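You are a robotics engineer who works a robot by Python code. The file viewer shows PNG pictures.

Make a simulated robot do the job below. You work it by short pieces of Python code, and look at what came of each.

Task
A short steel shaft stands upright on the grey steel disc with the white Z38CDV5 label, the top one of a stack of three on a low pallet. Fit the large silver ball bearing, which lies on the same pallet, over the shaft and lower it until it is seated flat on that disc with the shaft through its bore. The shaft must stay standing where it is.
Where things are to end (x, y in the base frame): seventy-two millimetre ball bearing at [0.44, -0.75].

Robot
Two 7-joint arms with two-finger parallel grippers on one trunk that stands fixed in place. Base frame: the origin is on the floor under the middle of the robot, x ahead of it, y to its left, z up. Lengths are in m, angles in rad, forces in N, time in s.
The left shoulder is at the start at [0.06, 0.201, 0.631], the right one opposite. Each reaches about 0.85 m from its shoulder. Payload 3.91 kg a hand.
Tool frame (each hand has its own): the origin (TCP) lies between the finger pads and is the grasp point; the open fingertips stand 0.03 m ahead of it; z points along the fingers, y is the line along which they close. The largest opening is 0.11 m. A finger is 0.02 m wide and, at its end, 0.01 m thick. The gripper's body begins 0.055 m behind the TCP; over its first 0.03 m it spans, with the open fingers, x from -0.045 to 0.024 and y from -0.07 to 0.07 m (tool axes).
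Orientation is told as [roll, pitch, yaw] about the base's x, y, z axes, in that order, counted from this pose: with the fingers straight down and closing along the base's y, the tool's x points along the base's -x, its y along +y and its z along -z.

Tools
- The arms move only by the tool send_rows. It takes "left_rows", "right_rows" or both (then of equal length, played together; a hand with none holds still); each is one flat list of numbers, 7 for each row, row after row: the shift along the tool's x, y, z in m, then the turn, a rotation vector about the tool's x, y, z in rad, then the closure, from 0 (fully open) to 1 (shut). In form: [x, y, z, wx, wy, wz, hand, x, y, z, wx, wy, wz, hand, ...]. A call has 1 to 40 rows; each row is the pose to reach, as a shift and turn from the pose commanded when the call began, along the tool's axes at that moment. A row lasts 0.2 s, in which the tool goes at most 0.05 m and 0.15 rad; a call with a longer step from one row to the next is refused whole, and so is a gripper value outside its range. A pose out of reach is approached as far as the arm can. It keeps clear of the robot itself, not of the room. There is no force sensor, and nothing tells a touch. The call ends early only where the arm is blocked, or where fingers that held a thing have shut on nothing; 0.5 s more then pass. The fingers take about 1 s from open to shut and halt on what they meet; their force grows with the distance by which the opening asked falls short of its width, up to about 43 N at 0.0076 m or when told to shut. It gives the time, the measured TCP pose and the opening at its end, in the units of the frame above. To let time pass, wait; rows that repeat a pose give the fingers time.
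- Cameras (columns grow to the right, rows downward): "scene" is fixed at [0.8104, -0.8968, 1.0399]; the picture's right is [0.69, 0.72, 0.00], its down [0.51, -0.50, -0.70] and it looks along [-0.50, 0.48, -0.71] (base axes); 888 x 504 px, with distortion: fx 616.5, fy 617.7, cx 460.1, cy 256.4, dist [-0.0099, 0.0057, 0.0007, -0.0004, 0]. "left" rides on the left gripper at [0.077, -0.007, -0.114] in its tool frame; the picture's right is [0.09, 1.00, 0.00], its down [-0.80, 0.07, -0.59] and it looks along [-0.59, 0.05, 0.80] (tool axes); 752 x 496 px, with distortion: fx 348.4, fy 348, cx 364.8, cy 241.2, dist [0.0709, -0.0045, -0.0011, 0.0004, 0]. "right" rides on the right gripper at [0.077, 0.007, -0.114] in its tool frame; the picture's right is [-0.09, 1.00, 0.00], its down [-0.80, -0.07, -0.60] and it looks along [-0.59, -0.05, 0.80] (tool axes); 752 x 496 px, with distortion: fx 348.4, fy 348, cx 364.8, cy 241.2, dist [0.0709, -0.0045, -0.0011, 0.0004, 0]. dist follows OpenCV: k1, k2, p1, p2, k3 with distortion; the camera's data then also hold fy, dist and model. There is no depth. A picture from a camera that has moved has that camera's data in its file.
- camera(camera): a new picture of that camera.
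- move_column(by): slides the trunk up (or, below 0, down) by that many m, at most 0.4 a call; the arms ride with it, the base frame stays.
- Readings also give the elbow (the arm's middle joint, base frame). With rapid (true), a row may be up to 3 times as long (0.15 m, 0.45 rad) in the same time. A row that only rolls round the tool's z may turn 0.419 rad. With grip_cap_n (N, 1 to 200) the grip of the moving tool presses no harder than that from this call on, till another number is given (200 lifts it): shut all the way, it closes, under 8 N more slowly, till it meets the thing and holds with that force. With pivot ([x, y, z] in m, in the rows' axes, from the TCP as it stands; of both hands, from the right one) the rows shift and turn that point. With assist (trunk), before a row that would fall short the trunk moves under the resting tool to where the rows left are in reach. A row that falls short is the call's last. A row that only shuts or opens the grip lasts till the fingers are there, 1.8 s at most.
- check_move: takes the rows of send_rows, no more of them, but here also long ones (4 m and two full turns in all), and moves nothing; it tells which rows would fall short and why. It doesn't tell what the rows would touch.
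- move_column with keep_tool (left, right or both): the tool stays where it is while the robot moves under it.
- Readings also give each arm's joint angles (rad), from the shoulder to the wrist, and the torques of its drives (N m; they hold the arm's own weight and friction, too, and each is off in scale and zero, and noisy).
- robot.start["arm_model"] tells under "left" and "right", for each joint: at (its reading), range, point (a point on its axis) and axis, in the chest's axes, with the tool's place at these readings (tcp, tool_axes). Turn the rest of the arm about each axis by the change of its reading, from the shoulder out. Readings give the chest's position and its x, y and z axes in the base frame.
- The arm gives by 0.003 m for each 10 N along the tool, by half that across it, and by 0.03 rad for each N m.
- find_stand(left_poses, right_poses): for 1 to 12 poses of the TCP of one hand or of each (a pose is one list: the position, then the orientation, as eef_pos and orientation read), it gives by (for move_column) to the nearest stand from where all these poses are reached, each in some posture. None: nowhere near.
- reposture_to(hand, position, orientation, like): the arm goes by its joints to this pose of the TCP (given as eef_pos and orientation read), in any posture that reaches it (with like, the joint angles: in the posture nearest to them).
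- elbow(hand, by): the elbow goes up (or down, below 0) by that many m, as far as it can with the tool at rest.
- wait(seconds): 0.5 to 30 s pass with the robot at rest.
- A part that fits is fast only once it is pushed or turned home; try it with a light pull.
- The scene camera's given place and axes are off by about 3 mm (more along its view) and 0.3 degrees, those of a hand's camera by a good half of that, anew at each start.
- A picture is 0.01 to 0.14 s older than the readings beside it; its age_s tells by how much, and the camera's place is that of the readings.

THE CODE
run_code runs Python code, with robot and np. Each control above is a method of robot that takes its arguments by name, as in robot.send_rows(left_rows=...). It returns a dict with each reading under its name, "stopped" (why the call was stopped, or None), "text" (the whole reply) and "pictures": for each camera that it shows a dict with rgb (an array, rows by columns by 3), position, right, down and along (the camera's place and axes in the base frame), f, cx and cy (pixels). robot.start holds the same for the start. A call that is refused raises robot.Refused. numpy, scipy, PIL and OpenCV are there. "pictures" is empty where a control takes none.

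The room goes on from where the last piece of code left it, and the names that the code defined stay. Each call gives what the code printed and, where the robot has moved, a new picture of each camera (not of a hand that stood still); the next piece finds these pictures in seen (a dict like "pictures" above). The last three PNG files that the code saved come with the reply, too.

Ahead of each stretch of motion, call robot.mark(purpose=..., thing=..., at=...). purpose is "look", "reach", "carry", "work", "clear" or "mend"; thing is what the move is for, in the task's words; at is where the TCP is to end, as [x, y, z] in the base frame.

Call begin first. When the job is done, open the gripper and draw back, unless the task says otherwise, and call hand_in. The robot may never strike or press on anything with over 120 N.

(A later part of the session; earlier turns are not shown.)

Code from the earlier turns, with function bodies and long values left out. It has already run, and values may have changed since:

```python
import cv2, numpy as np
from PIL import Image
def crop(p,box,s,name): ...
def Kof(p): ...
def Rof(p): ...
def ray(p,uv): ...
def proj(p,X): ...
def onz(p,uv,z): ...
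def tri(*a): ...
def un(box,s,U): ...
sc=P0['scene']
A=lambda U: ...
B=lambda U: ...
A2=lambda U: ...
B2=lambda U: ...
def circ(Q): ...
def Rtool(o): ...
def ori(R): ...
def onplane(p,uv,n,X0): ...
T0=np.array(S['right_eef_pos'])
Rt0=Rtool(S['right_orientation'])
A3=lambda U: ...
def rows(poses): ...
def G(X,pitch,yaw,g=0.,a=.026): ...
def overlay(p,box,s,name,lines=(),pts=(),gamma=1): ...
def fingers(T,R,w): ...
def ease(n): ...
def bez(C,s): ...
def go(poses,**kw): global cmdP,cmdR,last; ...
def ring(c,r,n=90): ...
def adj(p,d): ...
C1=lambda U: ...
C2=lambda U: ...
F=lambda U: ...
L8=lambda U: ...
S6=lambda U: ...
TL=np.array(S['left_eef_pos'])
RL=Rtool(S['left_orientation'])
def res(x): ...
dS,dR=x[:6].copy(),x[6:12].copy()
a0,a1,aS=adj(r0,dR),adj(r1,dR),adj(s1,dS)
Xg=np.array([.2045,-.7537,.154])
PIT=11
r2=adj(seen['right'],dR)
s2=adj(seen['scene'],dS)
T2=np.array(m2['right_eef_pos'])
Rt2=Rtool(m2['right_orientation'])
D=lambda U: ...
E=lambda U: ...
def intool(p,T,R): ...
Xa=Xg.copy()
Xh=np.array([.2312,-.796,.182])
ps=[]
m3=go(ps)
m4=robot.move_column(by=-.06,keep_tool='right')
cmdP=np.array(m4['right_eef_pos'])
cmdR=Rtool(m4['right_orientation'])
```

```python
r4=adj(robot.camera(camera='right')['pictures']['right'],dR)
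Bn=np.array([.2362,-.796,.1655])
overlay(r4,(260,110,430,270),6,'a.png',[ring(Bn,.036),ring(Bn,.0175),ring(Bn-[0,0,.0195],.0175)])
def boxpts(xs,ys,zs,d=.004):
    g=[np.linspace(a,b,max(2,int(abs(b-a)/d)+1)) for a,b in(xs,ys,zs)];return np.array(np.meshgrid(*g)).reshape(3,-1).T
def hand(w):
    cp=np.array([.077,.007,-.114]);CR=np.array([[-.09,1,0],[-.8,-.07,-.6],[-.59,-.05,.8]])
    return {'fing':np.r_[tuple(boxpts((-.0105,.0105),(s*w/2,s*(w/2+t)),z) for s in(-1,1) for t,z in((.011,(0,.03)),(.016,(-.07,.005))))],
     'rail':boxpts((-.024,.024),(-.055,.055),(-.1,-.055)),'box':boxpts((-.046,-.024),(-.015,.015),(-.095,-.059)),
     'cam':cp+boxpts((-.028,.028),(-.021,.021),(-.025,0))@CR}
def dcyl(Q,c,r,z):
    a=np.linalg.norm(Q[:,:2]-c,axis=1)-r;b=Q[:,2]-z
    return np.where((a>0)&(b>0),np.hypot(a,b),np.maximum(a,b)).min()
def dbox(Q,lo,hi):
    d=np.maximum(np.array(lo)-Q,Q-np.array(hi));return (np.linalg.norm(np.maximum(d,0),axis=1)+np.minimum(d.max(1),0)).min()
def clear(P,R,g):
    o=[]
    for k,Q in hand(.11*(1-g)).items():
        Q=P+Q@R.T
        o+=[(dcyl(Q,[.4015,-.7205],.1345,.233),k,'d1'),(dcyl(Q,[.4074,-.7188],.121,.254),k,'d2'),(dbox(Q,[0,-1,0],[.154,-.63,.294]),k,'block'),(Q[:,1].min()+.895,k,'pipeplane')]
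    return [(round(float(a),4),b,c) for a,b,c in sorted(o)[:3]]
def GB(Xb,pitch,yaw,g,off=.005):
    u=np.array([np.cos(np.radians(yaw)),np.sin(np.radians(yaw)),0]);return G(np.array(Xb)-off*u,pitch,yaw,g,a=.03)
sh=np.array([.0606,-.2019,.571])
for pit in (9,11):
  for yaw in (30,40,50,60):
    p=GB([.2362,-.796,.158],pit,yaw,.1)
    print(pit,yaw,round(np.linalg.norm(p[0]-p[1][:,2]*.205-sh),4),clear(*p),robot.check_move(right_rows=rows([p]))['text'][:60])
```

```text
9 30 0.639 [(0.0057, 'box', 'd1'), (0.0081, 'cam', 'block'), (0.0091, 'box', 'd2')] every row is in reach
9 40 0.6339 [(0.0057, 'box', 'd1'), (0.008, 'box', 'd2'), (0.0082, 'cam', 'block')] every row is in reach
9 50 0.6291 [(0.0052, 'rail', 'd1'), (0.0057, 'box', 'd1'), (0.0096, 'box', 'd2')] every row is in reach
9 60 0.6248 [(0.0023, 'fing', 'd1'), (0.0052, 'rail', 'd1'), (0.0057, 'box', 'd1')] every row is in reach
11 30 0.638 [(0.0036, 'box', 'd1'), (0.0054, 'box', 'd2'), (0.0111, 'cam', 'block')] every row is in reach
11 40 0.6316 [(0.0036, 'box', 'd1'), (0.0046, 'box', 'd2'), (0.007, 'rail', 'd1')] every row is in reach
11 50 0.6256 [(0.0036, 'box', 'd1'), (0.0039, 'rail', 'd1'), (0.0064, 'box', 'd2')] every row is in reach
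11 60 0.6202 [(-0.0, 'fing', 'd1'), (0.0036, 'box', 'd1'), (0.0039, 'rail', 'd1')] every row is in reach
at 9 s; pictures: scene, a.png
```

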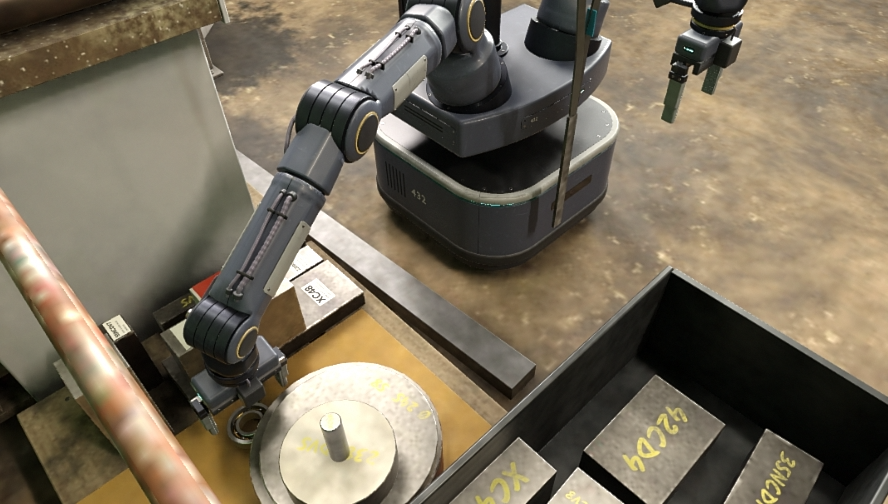

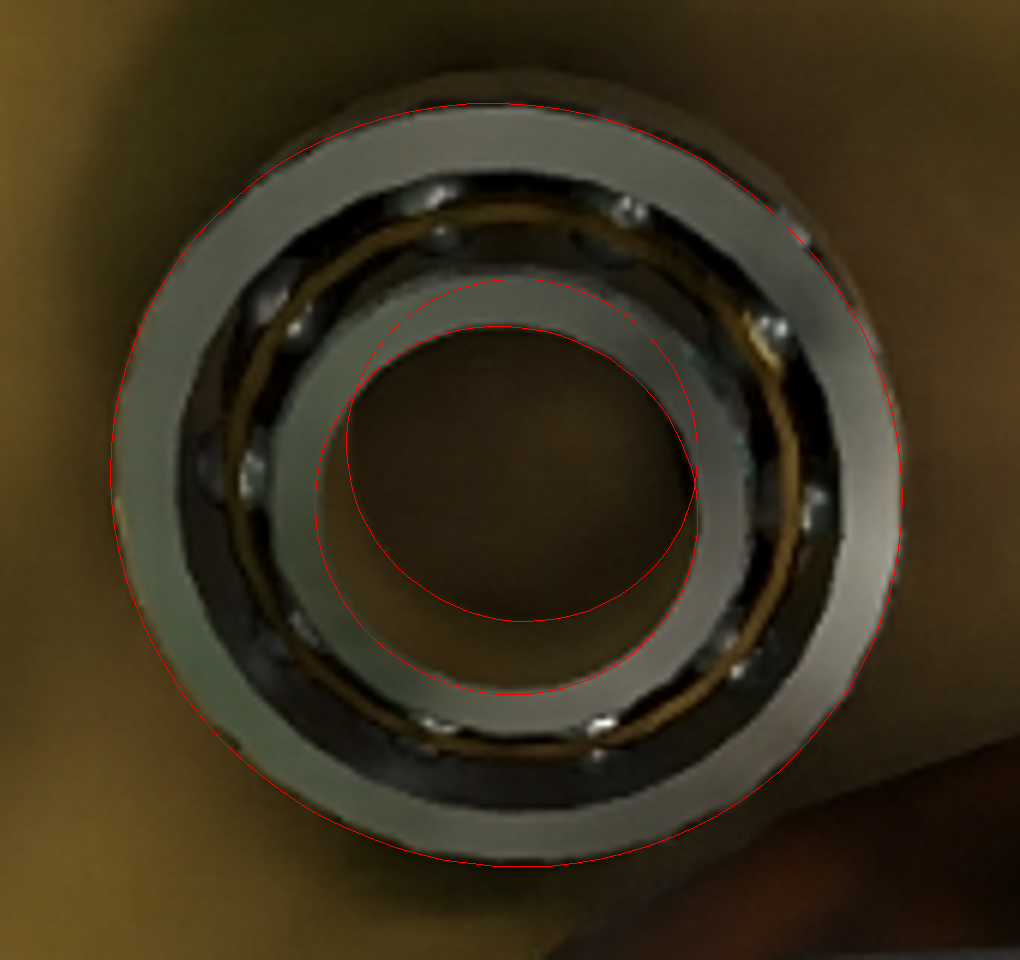

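```python
PIT=10;YAW=42;OFF=.004
pg=GB([.2362,-.796,.158],PIT,YAW,.08,OFF);Xg=pg[0]+pg[1][:,2]*.03
Xa=cmdP+cmdR[:,2]*.03
ps=[G(bez([Xa,Xg+[0,0,.036],Xg+[0,0,.03],Xg],s),11-s,YAW*min(1,s*1.15),g=.08*s,a=.03) for s in ease(10)]
cl=[clear(*p)[0] for p in ps];print(cl)
chk=ps+[G(Xg+[0,0,.17],PIT,YAW,a=.03),G([.32,-.76,.42],PIT,80,a=.03),G([.442,-.755,.41],PIT,110,a=.03),G([.442,-.755,.305],PIT,110,a=.03)]
t=robot.check_move(right_rows=rows(chk))['text'];print(t)
if t.startswith('every') and min(c[0] for c in cl)>.003:
    robot.mark(purpose='reach',thing='large silver ball bearing',at=[float(v) for v in ps[-1][0]])
    m5=go(ps)
    r5=adj(robot.camera(camera='right')['pictures']['right'],dR)
    overlay(r5,(210,130,530,300),4,'a.png',[ring(Bn,.036),ring(Bn,.0175)],gamma=.7)
```

```text
[(0.0228, 'box', 'd2'), (0.0218, 'box', 'd2'), (0.0205, 'box', 'd2'), (0.0186, 'box', 'd2'), (0.0159, 'box', 'd2'), (0.0109, 'box', 'd2'), (0.0078, 'box', 'd2'), (0.0068, 'box', 'd2'), (0.0058, 'box', 'd2'), (0.0047, 'box', 'd1')]
every row is in reach
stopped None
cmd [ 0.2371 -0.7952  0.1875] [0.    0.175 0.733]
time 11.8
right_eef_pos [0.2367, -0.7943, 0.1853]
right_orientation [0.001, 0.167, 0.735]
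right_width 0.1027
right_joint angles [1.208, 1.3, -0.155, 0.487, -0.148, 0.967, -1.873]
right_joint torques [-2.52, -20.86, 0.02, -5.75, -0.21, -0.13, 0.02]
right_elbow [0.1763, -0.5173, 0.5516]
chest position [0.0013, -0.0014, 0.5707]
at 12 s; pictures: scene, right, a.png
```

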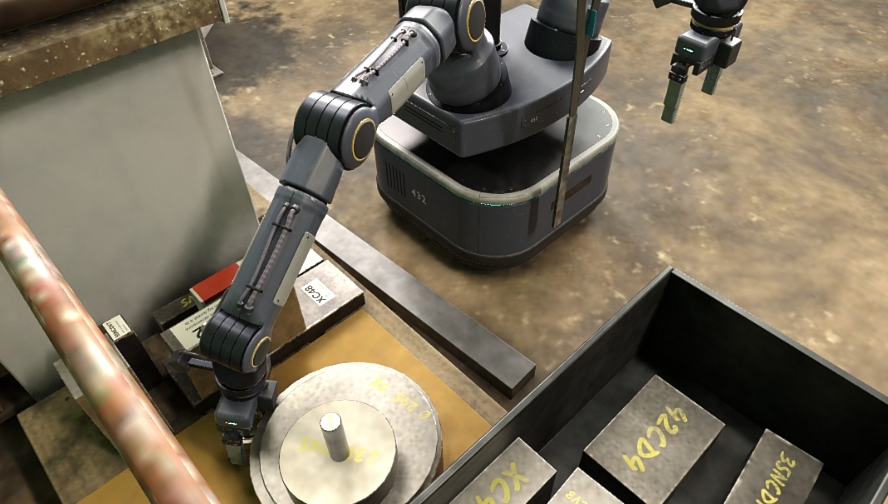

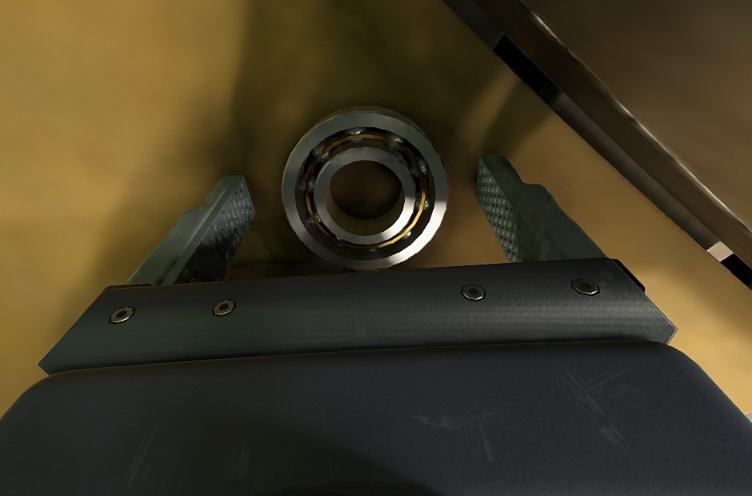

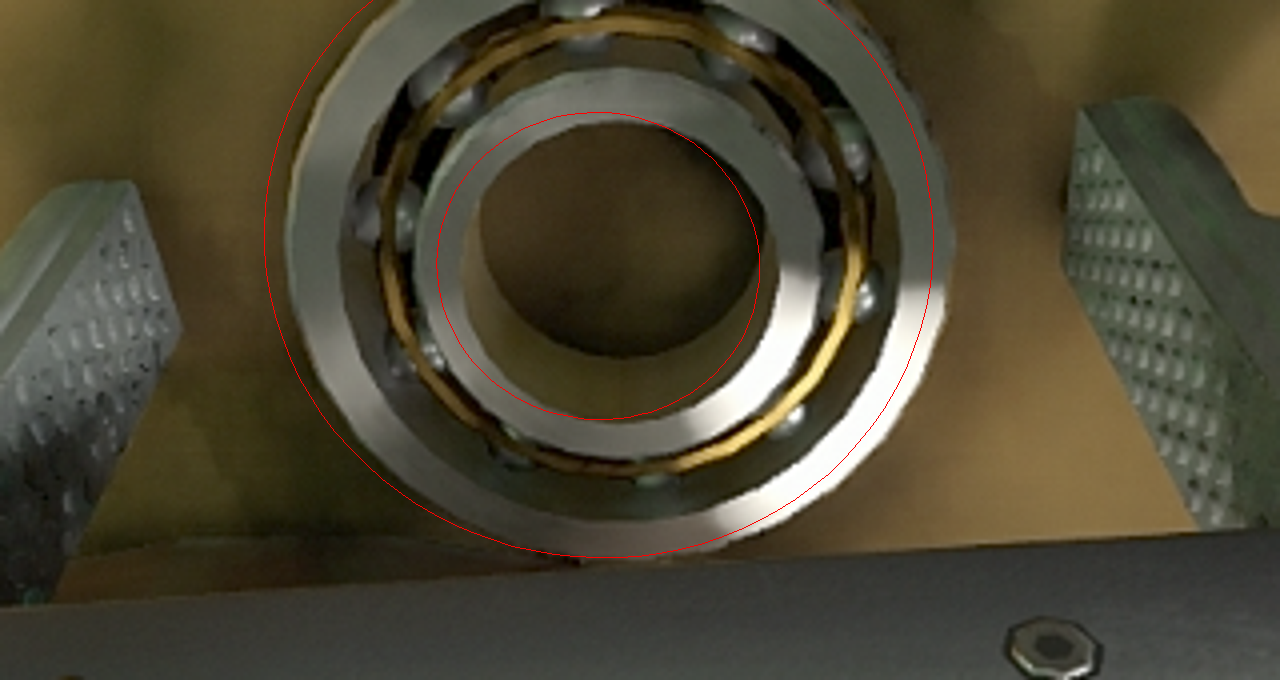

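```python
robot.mark(purpose='reach',thing='large silver ball bearing',at=[float(v) for v in cmdP])
m6=go([(cmdP,cmdR,1.)])
r6raw=robot.camera(camera='right')['pictures']['right']
overlay(r6raw,(240,95,490,285),5,'a.png',gamma=.7)
```

```text
stopped None
cmd [ 0.2371 -0.7952  0.1875] [0.    0.175 0.733]
time 13.2
right_eef_pos [0.238, -0.794, 0.1854]
right_orientation [0.0, 0.167, 0.735]
right_width 0.0683
right_joint angles [1.208, 1.302, -0.155, 0.485, -0.148, 0.967, -1.873]
right_joint torques [-2.2, -20.25, -0.1, -6.08, -0.2, 0.24, -0.08]
right_elbow [0.1763, -0.5173, 0.5516]
chest position [0.0012, -0.0013, 0.5707]
at 13 s; pictures: scene, right, a.png
```

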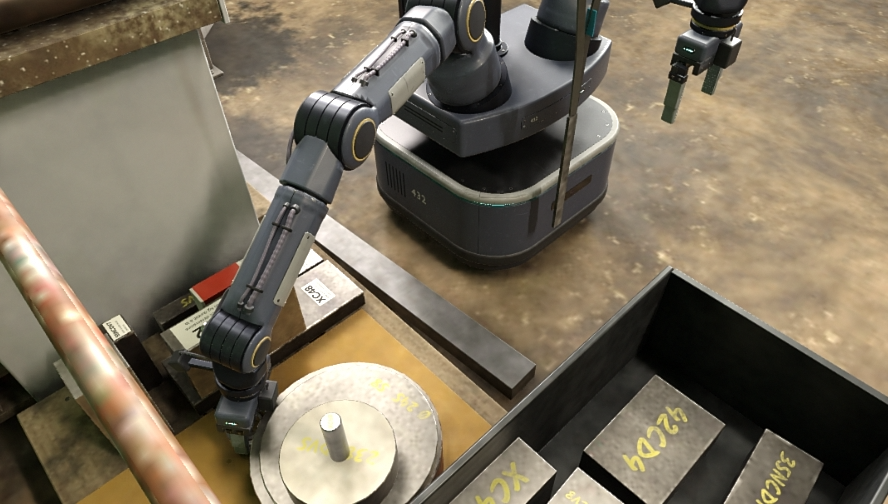

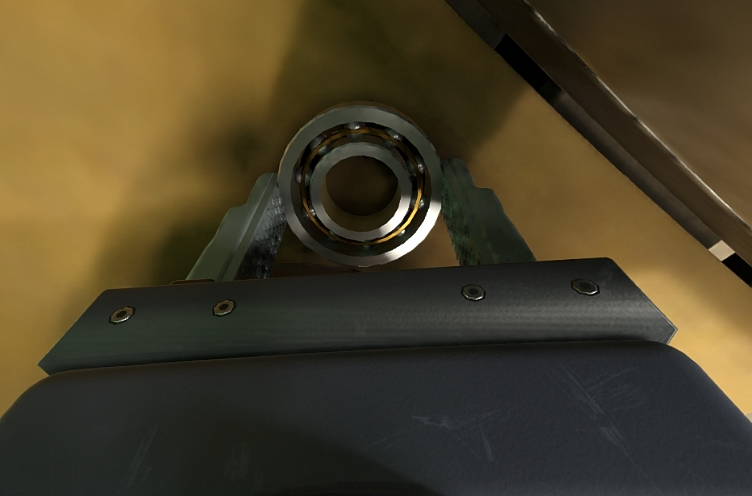

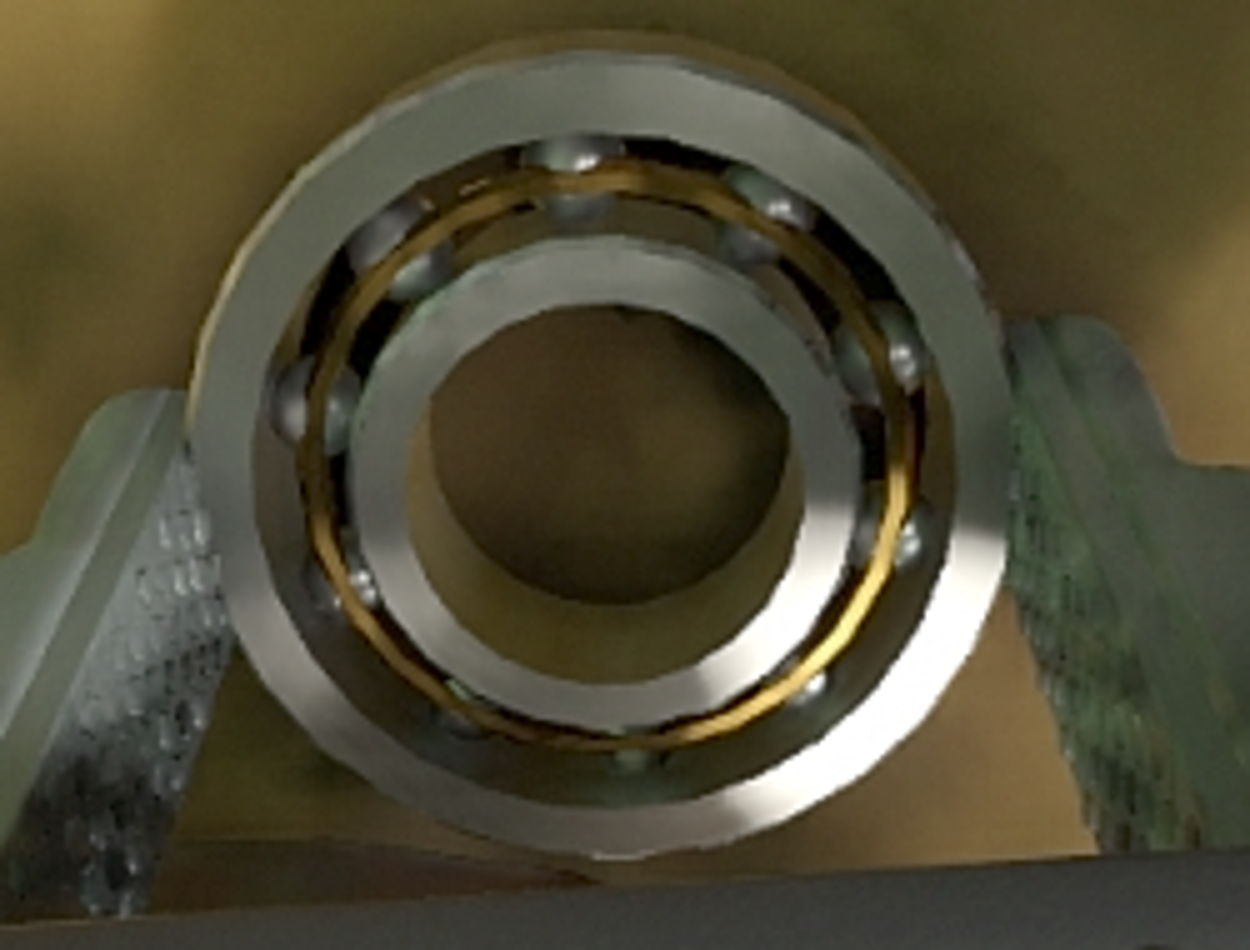

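```python
H=lambda U:un((240,95),5,U)
r6=adj(r6raw,dR);T6=np.array(m6['right_eef_pos']);Rt6=Rtool(m6['right_orientation'])
print(Rt6.T@(r6raw['position']-T6))
bore6=[H(u) for u in[(605,303),(406,495),(805,490),(610,686),(462,362),(745,358),(466,632),(748,628)]]
out6=[H(u) for u in[(600,50),(190,450),(1019,450),(615,858),(310,170),(890,165),(320,745),(905,738)]]
for z in(.164,.166,.168): print(z,circ(onz(r6,bore6,z)),circ(onz(r6,out6,z)))
cb=np.r_[circ(onz(r6,bore6,.1655))[0],.1655]
bT=Rt6.T@(cb-T6);nT=Rt6.T@[0,0,1.];print('bearing top in tool',bT,nT)
TH=.0195
def GP(Xbot,yaw,g=1.,pit=10):
    R=Rtool([0,np.radians(pit),np.radians(yaw)]);return (np.array(Xbot)-R@(bT-nT*TH),R,g)
Xa=cmdP+cmdR@(bT-nT*TH);print(Xa)
Xh=np.array([.441,-.750,.400])
N=22;ps=[]
C=[Xa,Xa+[-.002,0,.12],Xa+[-.004,0,.24],[.27,-.775,.46],[.40,-.752,.44],Xh]
for s in ease(N):
    X=bez(C,s);u=np.clip((s-.2)/.7,0,1);u=u*u*(3-2*u);p=GP(X,42+63*u);ps.append(p)
    Q=ring(X,.037)
    print(X.round(3),clear(*p)[0],round(min(dcyl(Q,[.4015,-.7205],.1345,.233),dcyl(Q,[.4074,-.7188],.121,.254),dcyl(Q,[.436,-.75],.076,.3)),3),round(dcyl(Q,[.441,-.75],.013,.379),3),round(np.linalg.norm(p[0]-p[1][:,2]*.205-sh),3))
print(robot.check_move(right_rows=rows(ps))['text'])
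overlay(adj(seen['scene'],dS),(150,300,320,480),6,'a.png',[T6+hand(.07)['cam']@Rt6.T][:0],pts=list((T6+hand(.07)['cam']@Rt6.T)[::37]))
```

```text
[ 0.07676995  0.0062111  -0.1153436 ]
0.164 (array([ 0.236 , -0.7961]), np.float64(0.0175), np.float64(0.0001)) (array([ 0.2358, -0.7964]), np.float64(0.0362), np.float64(0.0002))
0.166 (array([ 0.2354, -0.7965]), np.float64(0.0173), np.float64(0.0001)) (array([ 0.2352, -0.7967]), np.float64(0.0357), np.float64(0.0002))
0.168 (array([ 0.2348, -0.7968]), np.float64(0.017), np.float64(0.0001)) (array([ 0.2346, -0.7971]), np.float64(0.0352), np.float64(0.0002))
bearing top in tool [ 3.47693554e-05 -1.70984635e-04  2.01866182e-02] [ 1.66224838e-01 -6.93889390e-18 -9.86087878e-01]
[ 0.2344736  -0.79778454  0.14817089]
[ 0.234 -0.798  0.152] (0.0063, 'box', 'd2') 0.013 0.162 0.63
[ 0.234 -0.798  0.162] (0.0079, 'box', 'd2') 0.013 0.162 0.627
[ 0.234 -0.798  0.179] (0.0165, 'box', 'd2') 0.013 0.162 0.623
[ 0.234 -0.798  0.2  ] (0.0273, 'cam', 'pipeplane') 0.013 0.163 0.618
[ 0.234 -0.797  0.226] (0.0276, 'cam', 'pipeplane') 0.013 0.162 0.613
[ 0.235 -0.797  0.255] (0.0283, 'cam', 'pipeplane') 0.025 0.161 0.608
[ 0.238 -0.795  0.285] (0.029, 'cam', 'pipeplane') 0.042 0.158 0.605
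[ 0.242 -0.793  0.316] (0.0286, 'cam', 'pipeplane') 0.066 0.153 0.601
[ 0.25  -0.79   0.345] (0.0275, 'cam', 'pipeplane') 0.089 0.145 0.598
[ 0.261 -0.787  0.371] (0.0269, 'cam', 'pipeplane') 0.097 0.133 0.595
[ 0.276 -0.782  0.393] (0.0281, 'cam', 'pipeplane') 0.105 0.119 0.594
[ 0.295 -0.777  0.41 ] (0.0316, 'cam', 'pipeplane') 0.114 0.103 0.595
[ 0.316 -0.772  0.421] (0.0376, 'cam', 'pipeplane') 0.121 0.087 0.597
[ 0.339 -0.766  0.427] (0.045, 'cam', 'pipeplane') 0.127 0.072 0.601
[ 0.362 -0.762  0.428] (0.0491, 'cam', 'pipeplane') 0.128 0.058 0.607
[ 0.384 -0.758  0.426] (0.0515, 'cam', 'pipeplane') 0.126 0.048 0.613
[ 0.402 -0.754  0.421] (0.0539, 'cam', 'pipeplane') 0.121 0.042 0.619
[ 0.417 -0.752  0.415] (0.0559, 'cam', 'pipeplane') 0.115 0.036 0.625
[ 0.429 -0.751  0.41 ] (0.0572, 'cam', 'pipeplane') 0.11 0.033 0.629
[ 0.436 -0.75   0.405] (0.0579, 'cam', 'pipeplane') 0.105 0.032 0.632
[ 0.44  -0.75   0.401] (0.0582, 'cam', 'pipeplane') 0.101 0.032 0.634
[ 0.441 -0.75   0.4  ] (0.0583, 'cam', 'pipeplane') 0.1 0.032 0.634
every row is in reach
at 13 s; pictures: scene, a.png
```

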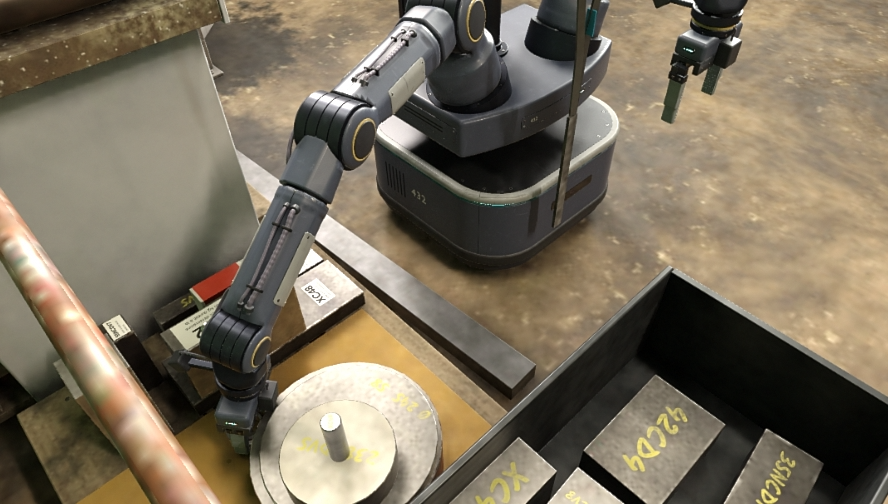

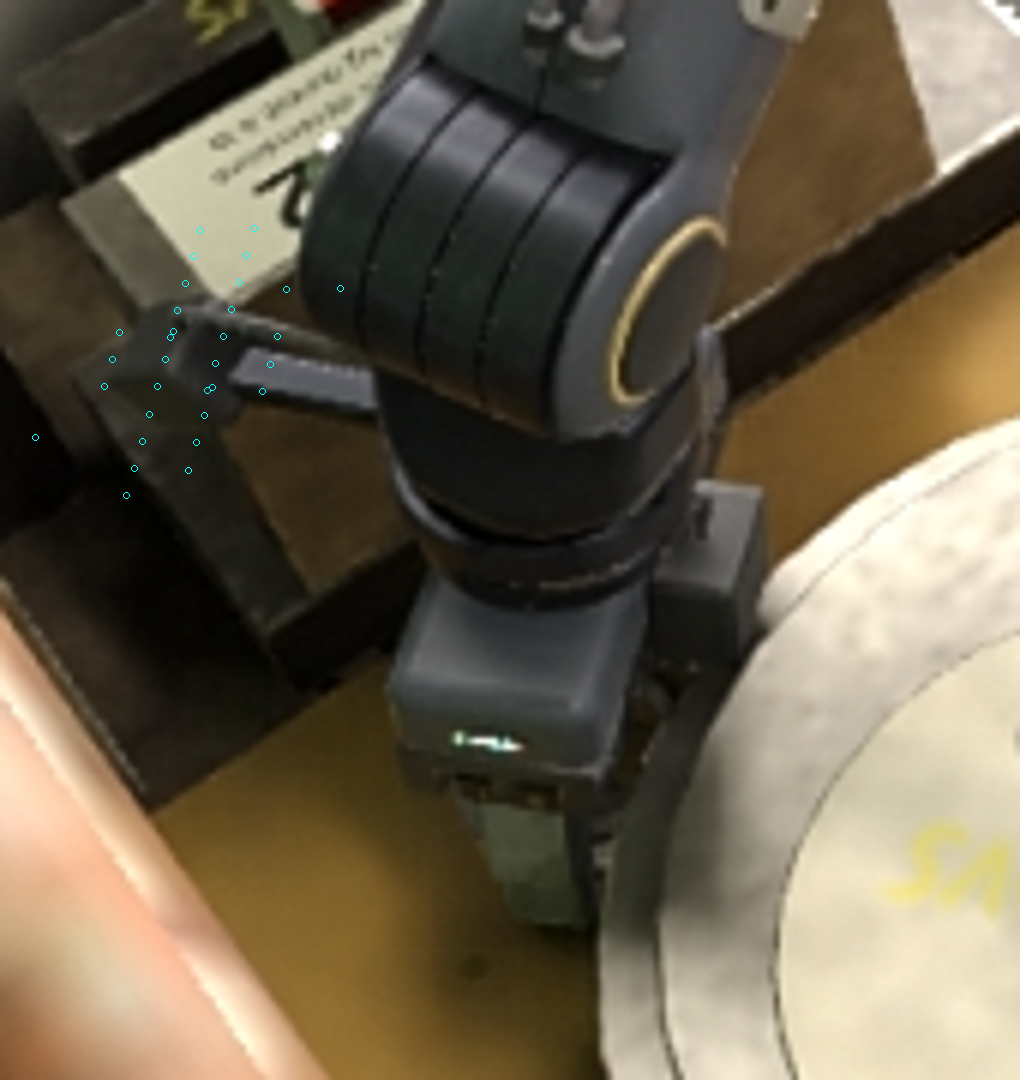

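```python
robot.mark(purpose='carry',thing='large silver ball bearing',at=[float(v) for v in ps[-1][0]])
m7=go(ps)
r7raw=robot.camera(camera='right')['pictures']['right'];s7raw=robot.camera(camera='scene')['pictures']['scene']
r7=adj(r7raw,dR);s7=adj(s7raw,dS)
T7=np.array(m7['right_eef_pos']);Rt7=Rtool(m7['right_orientation']);b7=T7+Rt7@bT;print(b7,Rt7@nT)
St=np.array([.4411,-.7497,.3771]);Sb=np.array([.441,-.7505,.298])
overlay(r7,(240,40,490,285),4,'a.png',[ring(b7,.0175),ring(St,.0125),ring(Sb,.0125)])
overlay(s7,(270,340,400,480),8,'b.png',[ring(b7,.036),ring(b7-[0,0,TH],.036),ring(St,.0125),ring(Sb,.0125)])
```

```text
Traceback (most recent call last):
  File "code20", line 3, in <module>
    m7=go(ps)
  File "code8", line 10, in go
    r=robot.send_rows(right_rows=rows(poses),**kw); last=r
Refused: row 12 steps farther than a row can; nothing moved
at 13 s; pictures: scene
```

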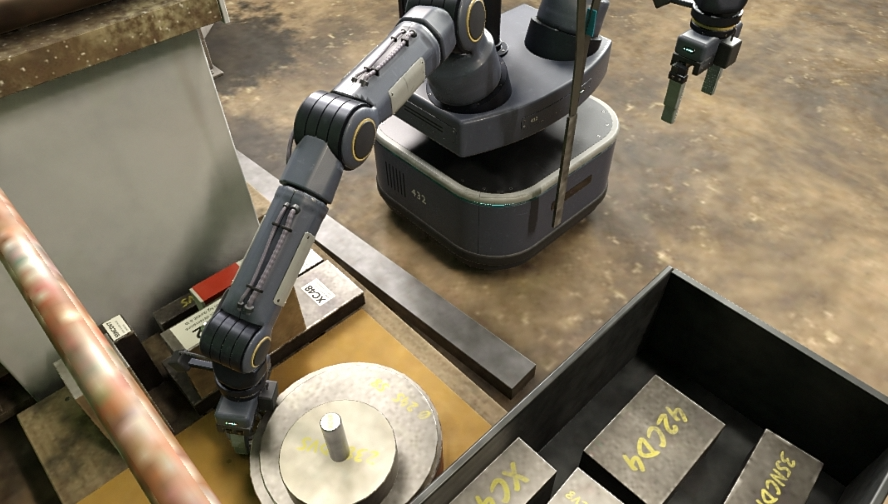

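```python
ps=[]
for s in ease(24):
    X=bez(C,s);u=np.clip((s-.17)/.8,0,1);u=u*u*(3-2*u);ps.append(GP(X,42+63*u))
print(robot.check_move(right_rows=rows(ps))['text'],min(clear(*p)[0] for p in ps))
robot.mark(purpose='carry',thing='large silver ball bearing',at=[float(v) for v in ps[-1][0]])
m7=go(ps)
r7raw=robot.camera(camera='right')['pictures']['right'];s7raw=robot.camera(camera='scene')['pictures']['scene']
r7=adj(r7raw,dR);s7=adj(s7raw,dS)
T7=np.array(m7['right_eef_pos']);Rt7=Rtool(m7['right_orientation']);b7=T7+Rt7@bT;print(b7,Rt7@nT)
St=np.array([.4411,-.7497,.3771]);Sb=np.array([.441,-.7505,.298])
overlay(r7,(240,40,490,285),4,'a.png',[ring(b7,.0175),ring(St,.0125),ring(Sb,.0125)])
overlay(s7,(270,340,400,480),8,'b.png',[ring(b7,.036),ring(b7-[0,0,TH],.036),ring(St,.0125),ring(Sb,.0125)])
```

```text
every row is in reach (0.0061, 'box', 'd2')
stopped None
cmd [ 0.4399 -0.7465  0.4394] [0.    0.175 1.833]
time 18.4
right_eef_pos [0.4399, -0.746, 0.4392]
right_orientation [-0.003, 0.176, 1.834]
right_width 0.0683
right_joint angles [0.899, 0.951, 0.047, 0.473, -0.332, 1.283, -2.7]
right_joint torques [-4.28, -22.49, 1.14, -7.75, -0.15, -0.24, -0.07]
right_elbow [0.2327, -0.4717, 0.6831]
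chest position [0.0016, -0.0014, 0.5707]
[ 0.44105205 -0.74938552  0.41933191] [-0.00519772  0.00791952  0.99995513]
at 18 s; pictures: scene, right, a.png, b.png
```

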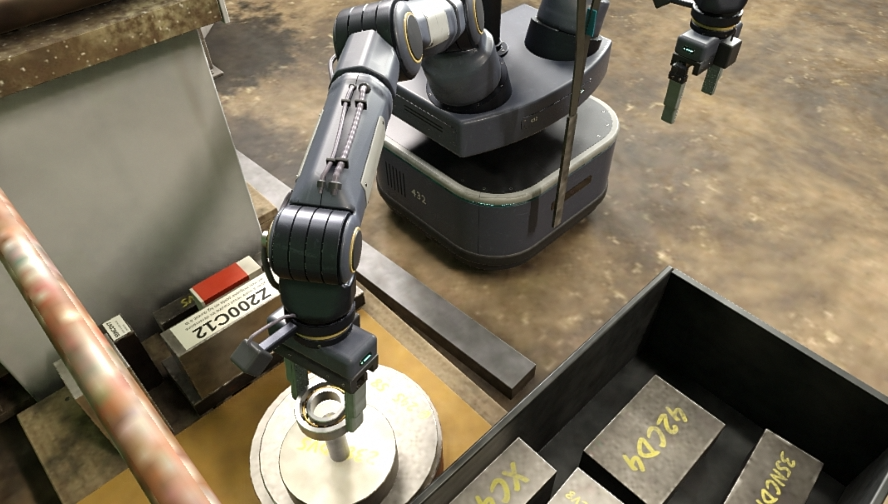

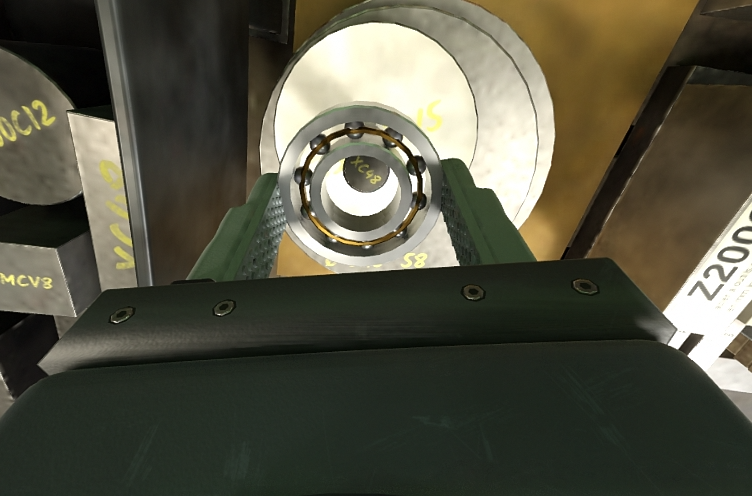

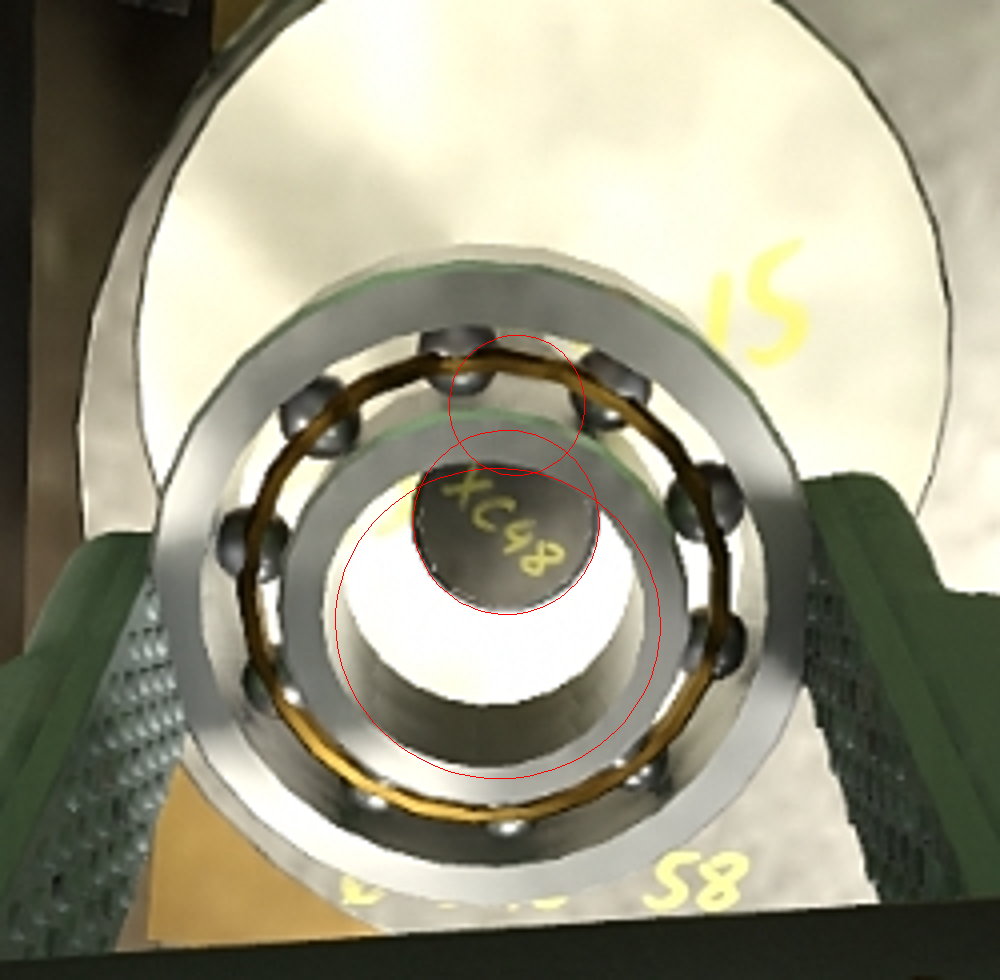

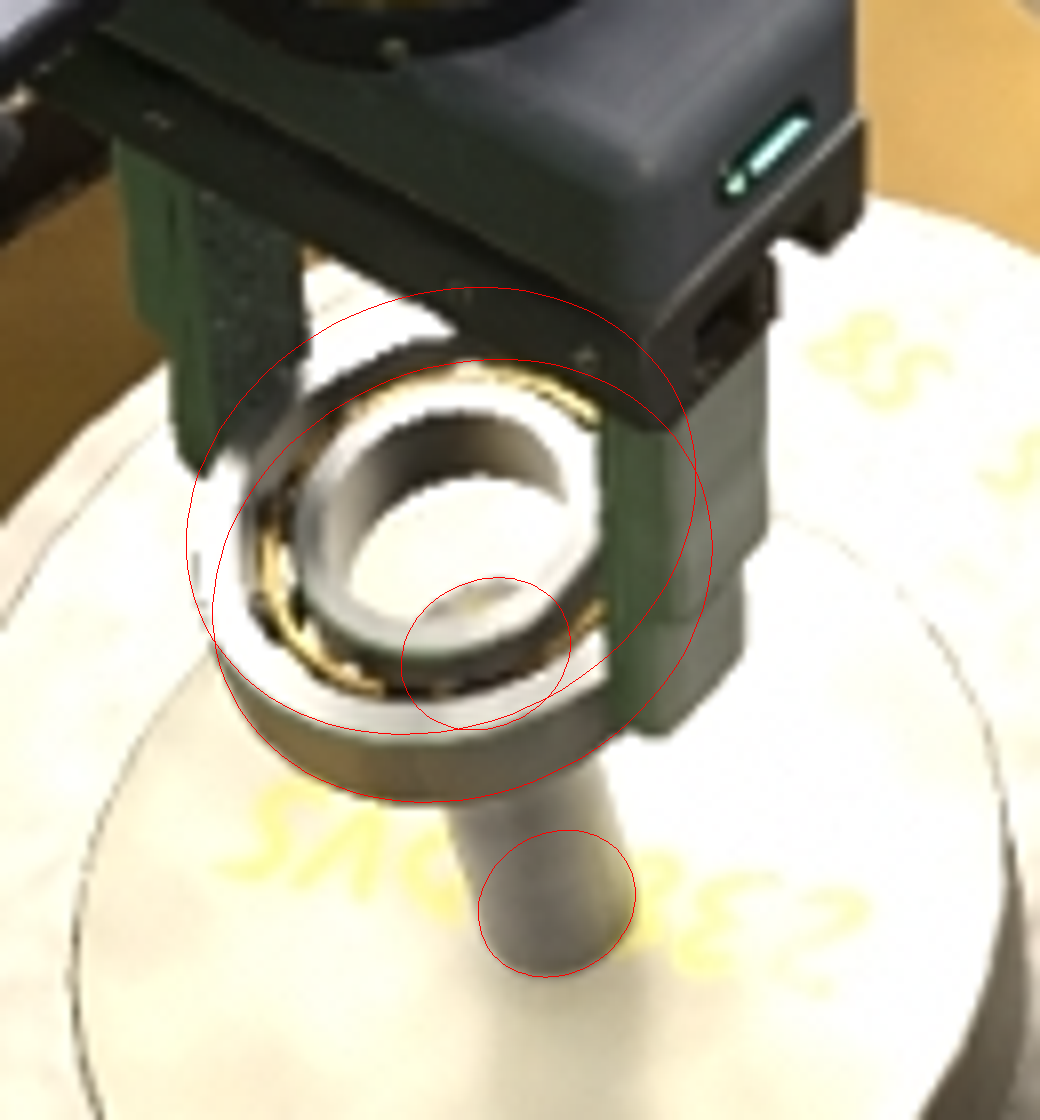

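```python
J=lambda U:un((240,40),4,U);K8=lambda U:un((270,340),8,U)
bore7=[J(u) for u in[(485,462),(324,615),(644,612),(487,769),(370,510),(597,507),(372,725),(600,722)]]
low7=[J(u) for u in[(345,580),(390,665),(490,705),(585,668),(632,590)]]
sh7=[J(u) for u in[(412,520),(440,587),(508,612),(575,583),(600,520)]]
for z in(.417,.419,.421): print(z,'bore',circ(onz(r7,bore7,z)),'low',circ(onz(r7,low7,z-TH)), 'scene bore',circ(onz(s7,[K8(u) for u in[(460,411),(568,500),(325,535),(430,620),(370,445),(530,580)]],z)))
for z in(.375,.377,.379): print(z,'shaft',circ(onz(r7,sh7,z)),onz(aS,A((553,408)),z).round(4))
for z in(.294,.296,.298,.3): print(z,'disc',circ(onz(r7,[J(u) for u in[(139,350),(165,190),(250,65),(850,75),(948,330),(920,520)]]+[(365,23)],z)),circ(onz(aS,[A(u) for u in [(640,301),(296,610),(880,520),(400,790),(780,750),(400,385)]],z)),circ(onz(a0,[B(u) for u in [(280,692),(420,740),(485,870),(350,986),(200,950)]],z)))
p=GP([.441,-.75,.298],105);print('shaft top in tool at seat',((ring(St,.0125,9)-p[0])@p[1]).round(3))
```

```text
0.417 bore (array([ 0.4426, -0.7492]), np.float64(0.0175), np.float64(0.0001)) low (array([ 0.4428, -0.7494]), np.float64(0.0177), np.float64(0.0001)) scene bore (array([ 0.4415, -0.7494]), np.float64(0.017), np.float64(0.0001))
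0.419 bore (array([ 0.4426, -0.7499]), np.float64(0.0173), np.float64(0.0001)) low (array([ 0.4428, -0.75  ]), np.float64(0.0174), np.float64(0.0001)) scene bore (array([ 0.4427, -0.7499]), np.float64(0.017), np.float64(0.0001))
0.421 bore (array([ 0.4427, -0.7506]), np.float64(0.017), np.float64(0.0001)) low (array([ 0.4429, -0.7506]), np.float64(0.0172), np.float64(0.0001)) scene bore (array([ 0.4439, -0.7503]), np.float64(0.0169), np.float64(0.0001))
0.375 shaft (array([ 0.4412, -0.7495]), np.float64(0.0128), np.float64(0.0001)) [ 0.4399 -0.7494  0.375 ]
0.377 shaft (array([ 0.4413, -0.7501]), np.float64(0.0127), np.float64(0.0001)) [ 0.441  -0.7498  0.377 ]
0.379 shaft (array([ 0.4413, -0.7506]), np.float64(0.0125), np.float64(0.0001)) [ 0.4421 -0.7502  0.379 ]
0.294 disc (array([ 0.4365, -0.7486]), np.float64(0.0754), np.float64(0.0004)) (array([ 0.4349, -0.7488]), np.float64(0.0745), np.float64(0.0008)) (array([ 0.438 , -0.7529]), np.float64(0.0758), np.float64(0.0007))
0.296 disc (array([ 0.4366, -0.7489]), np.float64(0.0749), np.float64(0.0004)) (array([ 0.4359, -0.7492]), np.float64(0.0743), np.float64(0.0008)) (array([ 0.4366, -0.752 ]), np.float64(0.0755), np.float64(0.0007))
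0.298 disc (array([ 0.4367, -0.7493]), np.float64(0.0743), np.float64(0.0004)) (array([ 0.437 , -0.7496]), np.float64(0.0741), np.float64(0.0008)) (array([ 0.4352, -0.7512]), np.float64(0.0752), np.float64(0.0007))
0.3 disc (array([ 0.4367, -0.7497]), np.float64(0.0737), np.float64(0.0004)) (array([ 0.438, -0.75 ]), np.float64(0.0739), np.float64(0.0008)) (array([ 0.4338, -0.7503]), np.float64(0.0748), np.float64(0.0006))
shaft top in tool at seat [[ 0.013 -0.012 -0.038]
 [ 0.004 -0.011 -0.04 ]
 [-0.002 -0.004 -0.041]
 [-0.     0.006 -0.04 ]
 [ 0.007  0.012 -0.039]
 [ 0.016  0.01  -0.037]
 [ 0.022  0.003 -0.036]
 [ 0.021 -0.007 -0.037]
 [ 0.013 -0.012 -0.038]]
at 18 s; pictures: none, as the robot has not moved
```

```python
Xs=np.array([.4396,-.750,.2965]);ps=[]
for s in ease(16):
    u=min(1,s/.12);X=np.r_[Xh[:2]+(Xs-Xh)[:2]*u,Xh[2]+(Xs-Xh)[2]*s];ps.append(GP(X,105,pit=10-.4*s))
t=robot.check_move(right_rows=rows(ps))['text'];print(t)
if t.startswith('every'):
    robot.mark(purpose='carry',thing='large silver ball bearing',at=[float(v) for v in ps[-1][0]])
    m8=go(ps)
    r8=adj(robot.camera(camera='right')['pictures']['right'],dR);s8=adj(robot.camera(camera='scene')['pictures']['scene'],dS)
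    overlay(r8,(240,40,490,285),4,'a.png',[ring(St,.0125),ring(Sb,.0125)])
    overlay(s8,(270,360,400,500),8,'b.png',[ring(Sb,.036),ring(St,.0125)])
```

```text
every row is in reach
stopped None
cmd [ 0.4386 -0.7467  0.3359] [0.    0.168 1.833]
time 22.0
right_eef_pos [0.4384, -0.7456, 0.3357]
right_orientation [0.0, 0.166, 1.833]
right_width 0.0683
right_joint angles [0.935, 1.1, 0.042, 0.497, -0.335, 1.115, -2.684]
right_joint torques [-4.55, -22.31, 1.32, -6.91, -0.09, -0.41, -0.04]
right_elbow [0.2376, -0.4827, 0.6321]
chest position [0.0015, -0.0013, 0.5707]
at 22 s; pictures: scene, right, a.png, b.png
```

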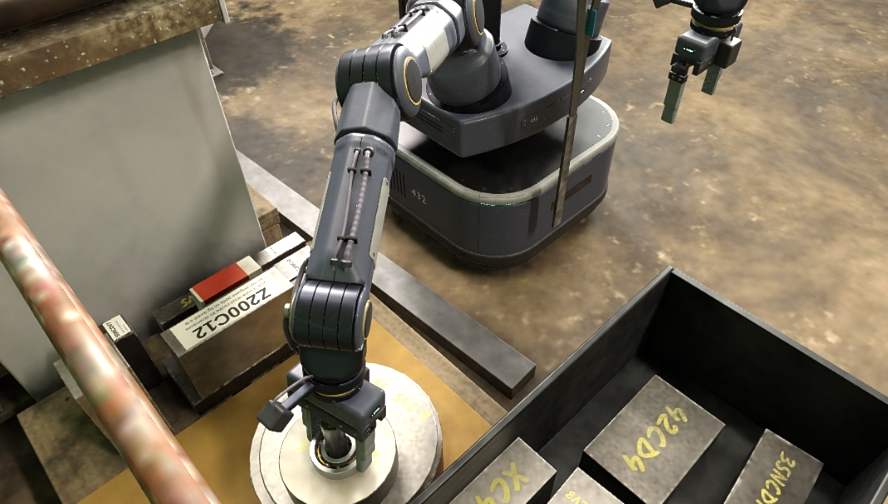

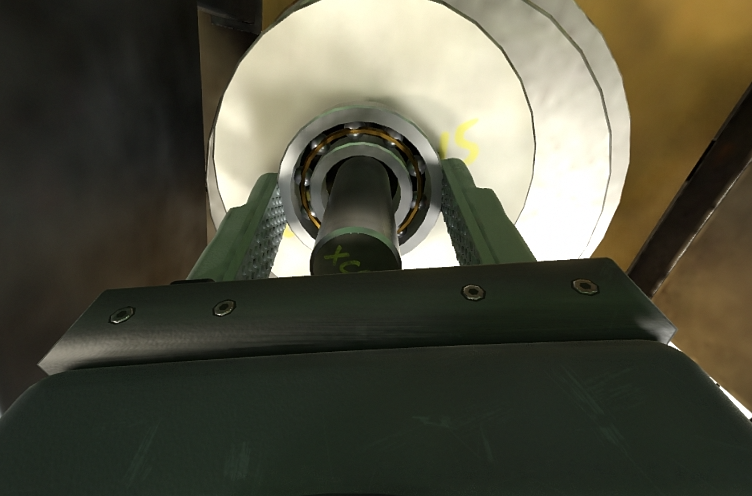

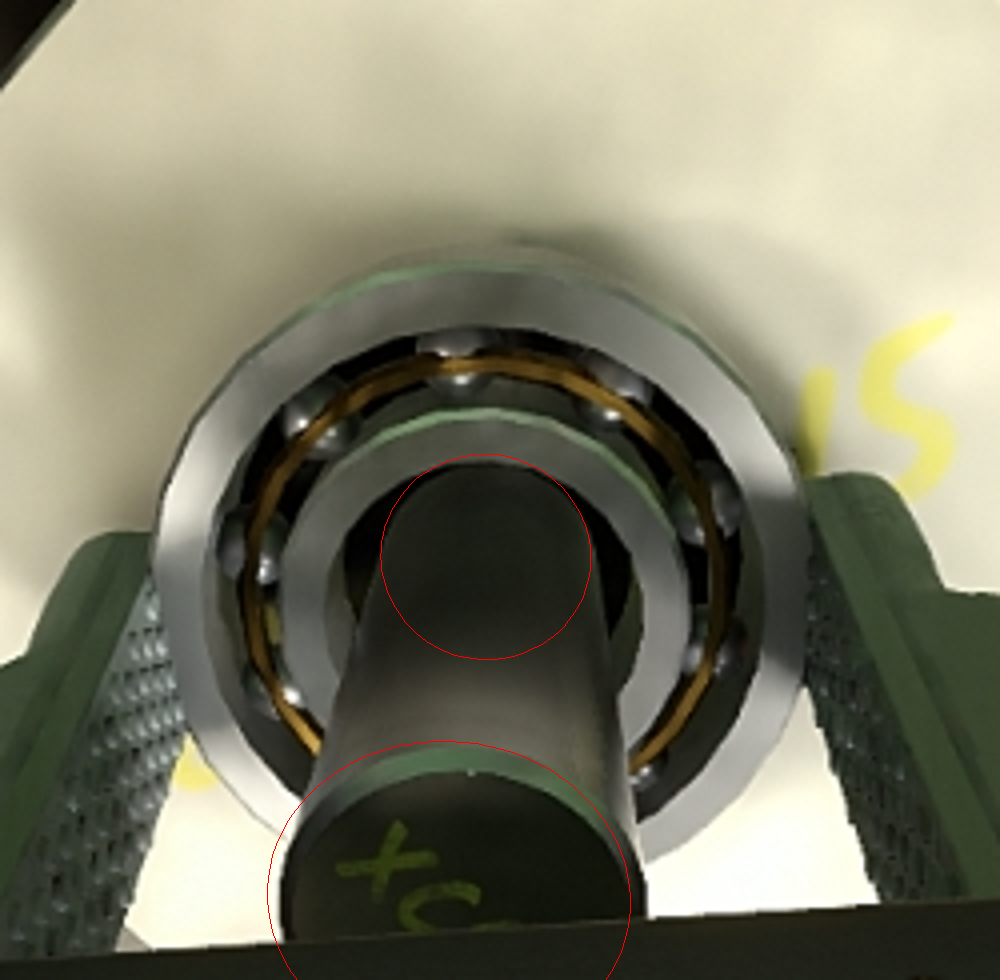

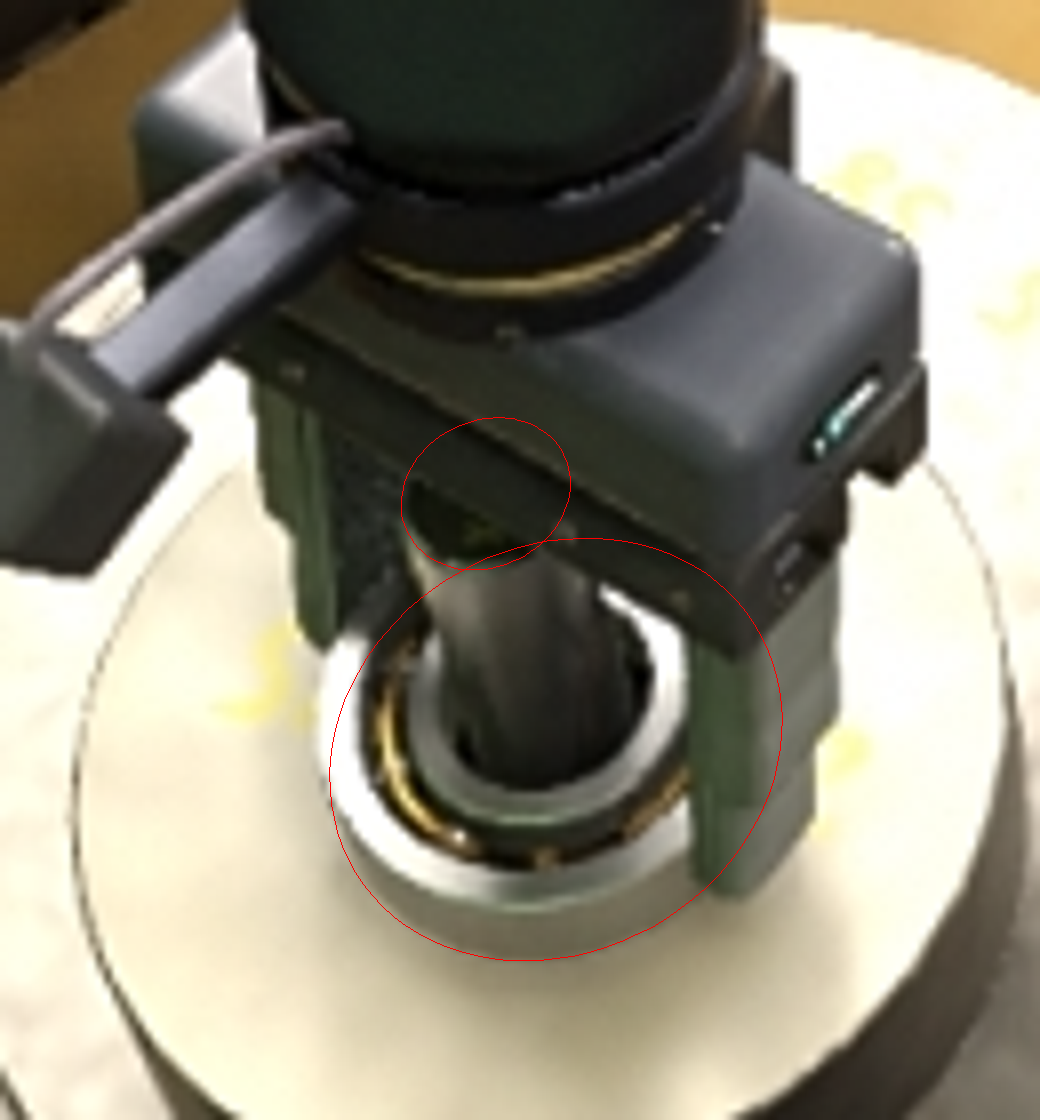

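```python
from scipy.ndimage import map_coordinates
def edgepts(p,c,r,angs,w=.004):
    g=p['rgb'].astype(float).mean(2);o=[]
    for a in angs:
        rr=np.linspace(r-w,r+w,81);uv=proj(p,np.array(c)+np.c_[rr*np.cos(a),rr*np.sin(a),0*rr])
        if uv[:,1].min()<2: continue
        v=map_coordinates(g,[uv[:,1],uv[:,0]],order=1);o.append(uv[np.argmin(np.gradient(v))])
    return o
an=np.radians(np.r_[-170:0:6]);c=[.4366,-.749,.296]
e7=edgepts(r7,c,.075,an);e8=edgepts(r8,c,.075,an)
for z in(.292,.294,.296,.298): print(z,circ(onz(r7,e7,z)),circ(onz(r8,e8,z)))
for z in(.314,.316): print(z,circ(onz(r8,bore7,z)))
print(r8['position'],r7['position'],r6['position'])
```

```text
0.292 (array([ 0.4367, -0.7491]), np.float64(0.0753), np.float64(0.0002)) (array([ 0.4353, -0.7476]), np.float64(0.0765), np.float64(0.0001))
0.294 (array([ 0.4368, -0.7495]), np.float64(0.0748), np.float64(0.0002)) (array([ 0.4354, -0.7483]), np.float64(0.0756), np.float64(0.0001))
0.296 (array([ 0.4368, -0.7498]), np.float64(0.0742), np.float64(0.0002)) (array([ 0.4355, -0.7489]), np.float64(0.0747), np.float64(0.0001))
0.298 (array([ 0.4369, -0.7502]), np.float64(0.0737), np.float64(0.0002)) (array([ 0.4356, -0.7495]), np.float64(0.0738), np.float64(0.0001))
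0.314 (array([ 0.4403, -0.7483]), np.float64(0.0176), np.float64(0.0001))
0.316 (array([ 0.4404, -0.749 ]), np.float64(0.0173), np.float64(0.0001))
[ 0.4447491  -0.79922823  0.45981681] [ 0.44606345 -0.79944013  0.56268616] [ 0.1924537  -0.82336774  0.3095252 ]
at 22 s; pictures: none, as the robot has not moved
```

```python
p=GP(Xs-[0,0,.0013],105,pit=9.6)
robot.mark(purpose='carry',thing='large silver ball bearing',at=[float(v) for v in p[0]])
m9=go([p])
Pa=cmdP.copy();Pe=Pa+[-.04,.065,.20]
ps=[(Pa,cmdR,.1)]+[(bez([Pa,Pa+[0,0,.10],Pa+[0,0,.17],Pe],s),cmdR,0.) for s in ease(11)]
t=robot.check_move(right_rows=rows(ps))['text'];print(t)
if t.startswith('every') and m9['stopped'] is None:
    robot.mark(purpose='clear',thing='large silver ball bearing',at=[float(v) for v in Pe])
    m10=go(ps)
    r9=adj(robot.camera(camera='right')['pictures']['right'],dR);s9=adj(robot.camera(camera='scene')['pictures']['scene'],dS)
    Bf=np.array([.441,-.7497,.3155])
    overlay(s9,(270,360,400,500),8,'b.png',[ring(Bf,.036),ring(St,.0125)])
    overlay(r9,(280,0,480,150),5,'a.png',[ring(Bf,.036),ring(St,.0125)])
    Image.fromarray(np.clip(3*np.abs(s9['rgb'].astype(int)-sc['rgb']),0,255).astype(np.uint8)).save('c.png')
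```

```text
stopped None
cmd [ 0.4386 -0.7467  0.3346] [0.    0.168 1.833]
time 22.3
right_eef_pos [0.4384, -0.7456, 0.3357]
right_orientation [0.0, 0.167, 1.833]
right_width 0.0683
right_joint angles [0.935, 1.098, 0.044, 0.499, -0.335, 1.114, -2.686]
right_joint torques [-3.86, -21.46, 0.8, -6.2, -0.17, -0.15, -0.01]
right_elbow [0.2376, -0.4827, 0.6321]
chest position [0.0015, -0.0013, 0.5707]
every row is in reach
stopped None
cmd [ 0.3986 -0.6817  0.5346] [0.    0.168 1.833]
time 25.5
right_eef_pos [0.3988, -0.681, 0.5333]
right_orientation [0.001, 0.167, 1.836]
right_width 0.11
right_joint angles [0.855, 0.552, 0.04, 0.951, -0.346, 1.236, -2.621]
right_joint torques [-2.88, -16.85, 1.9, -6.97, -0.07, -0.05, -0.13]
right_elbow [0.1752, -0.4246, 0.7948]
chest position [0.0014, -0.0011, 0.5707]
at 26 s; pictures: scene, right, b.png, a.png, c.png
```

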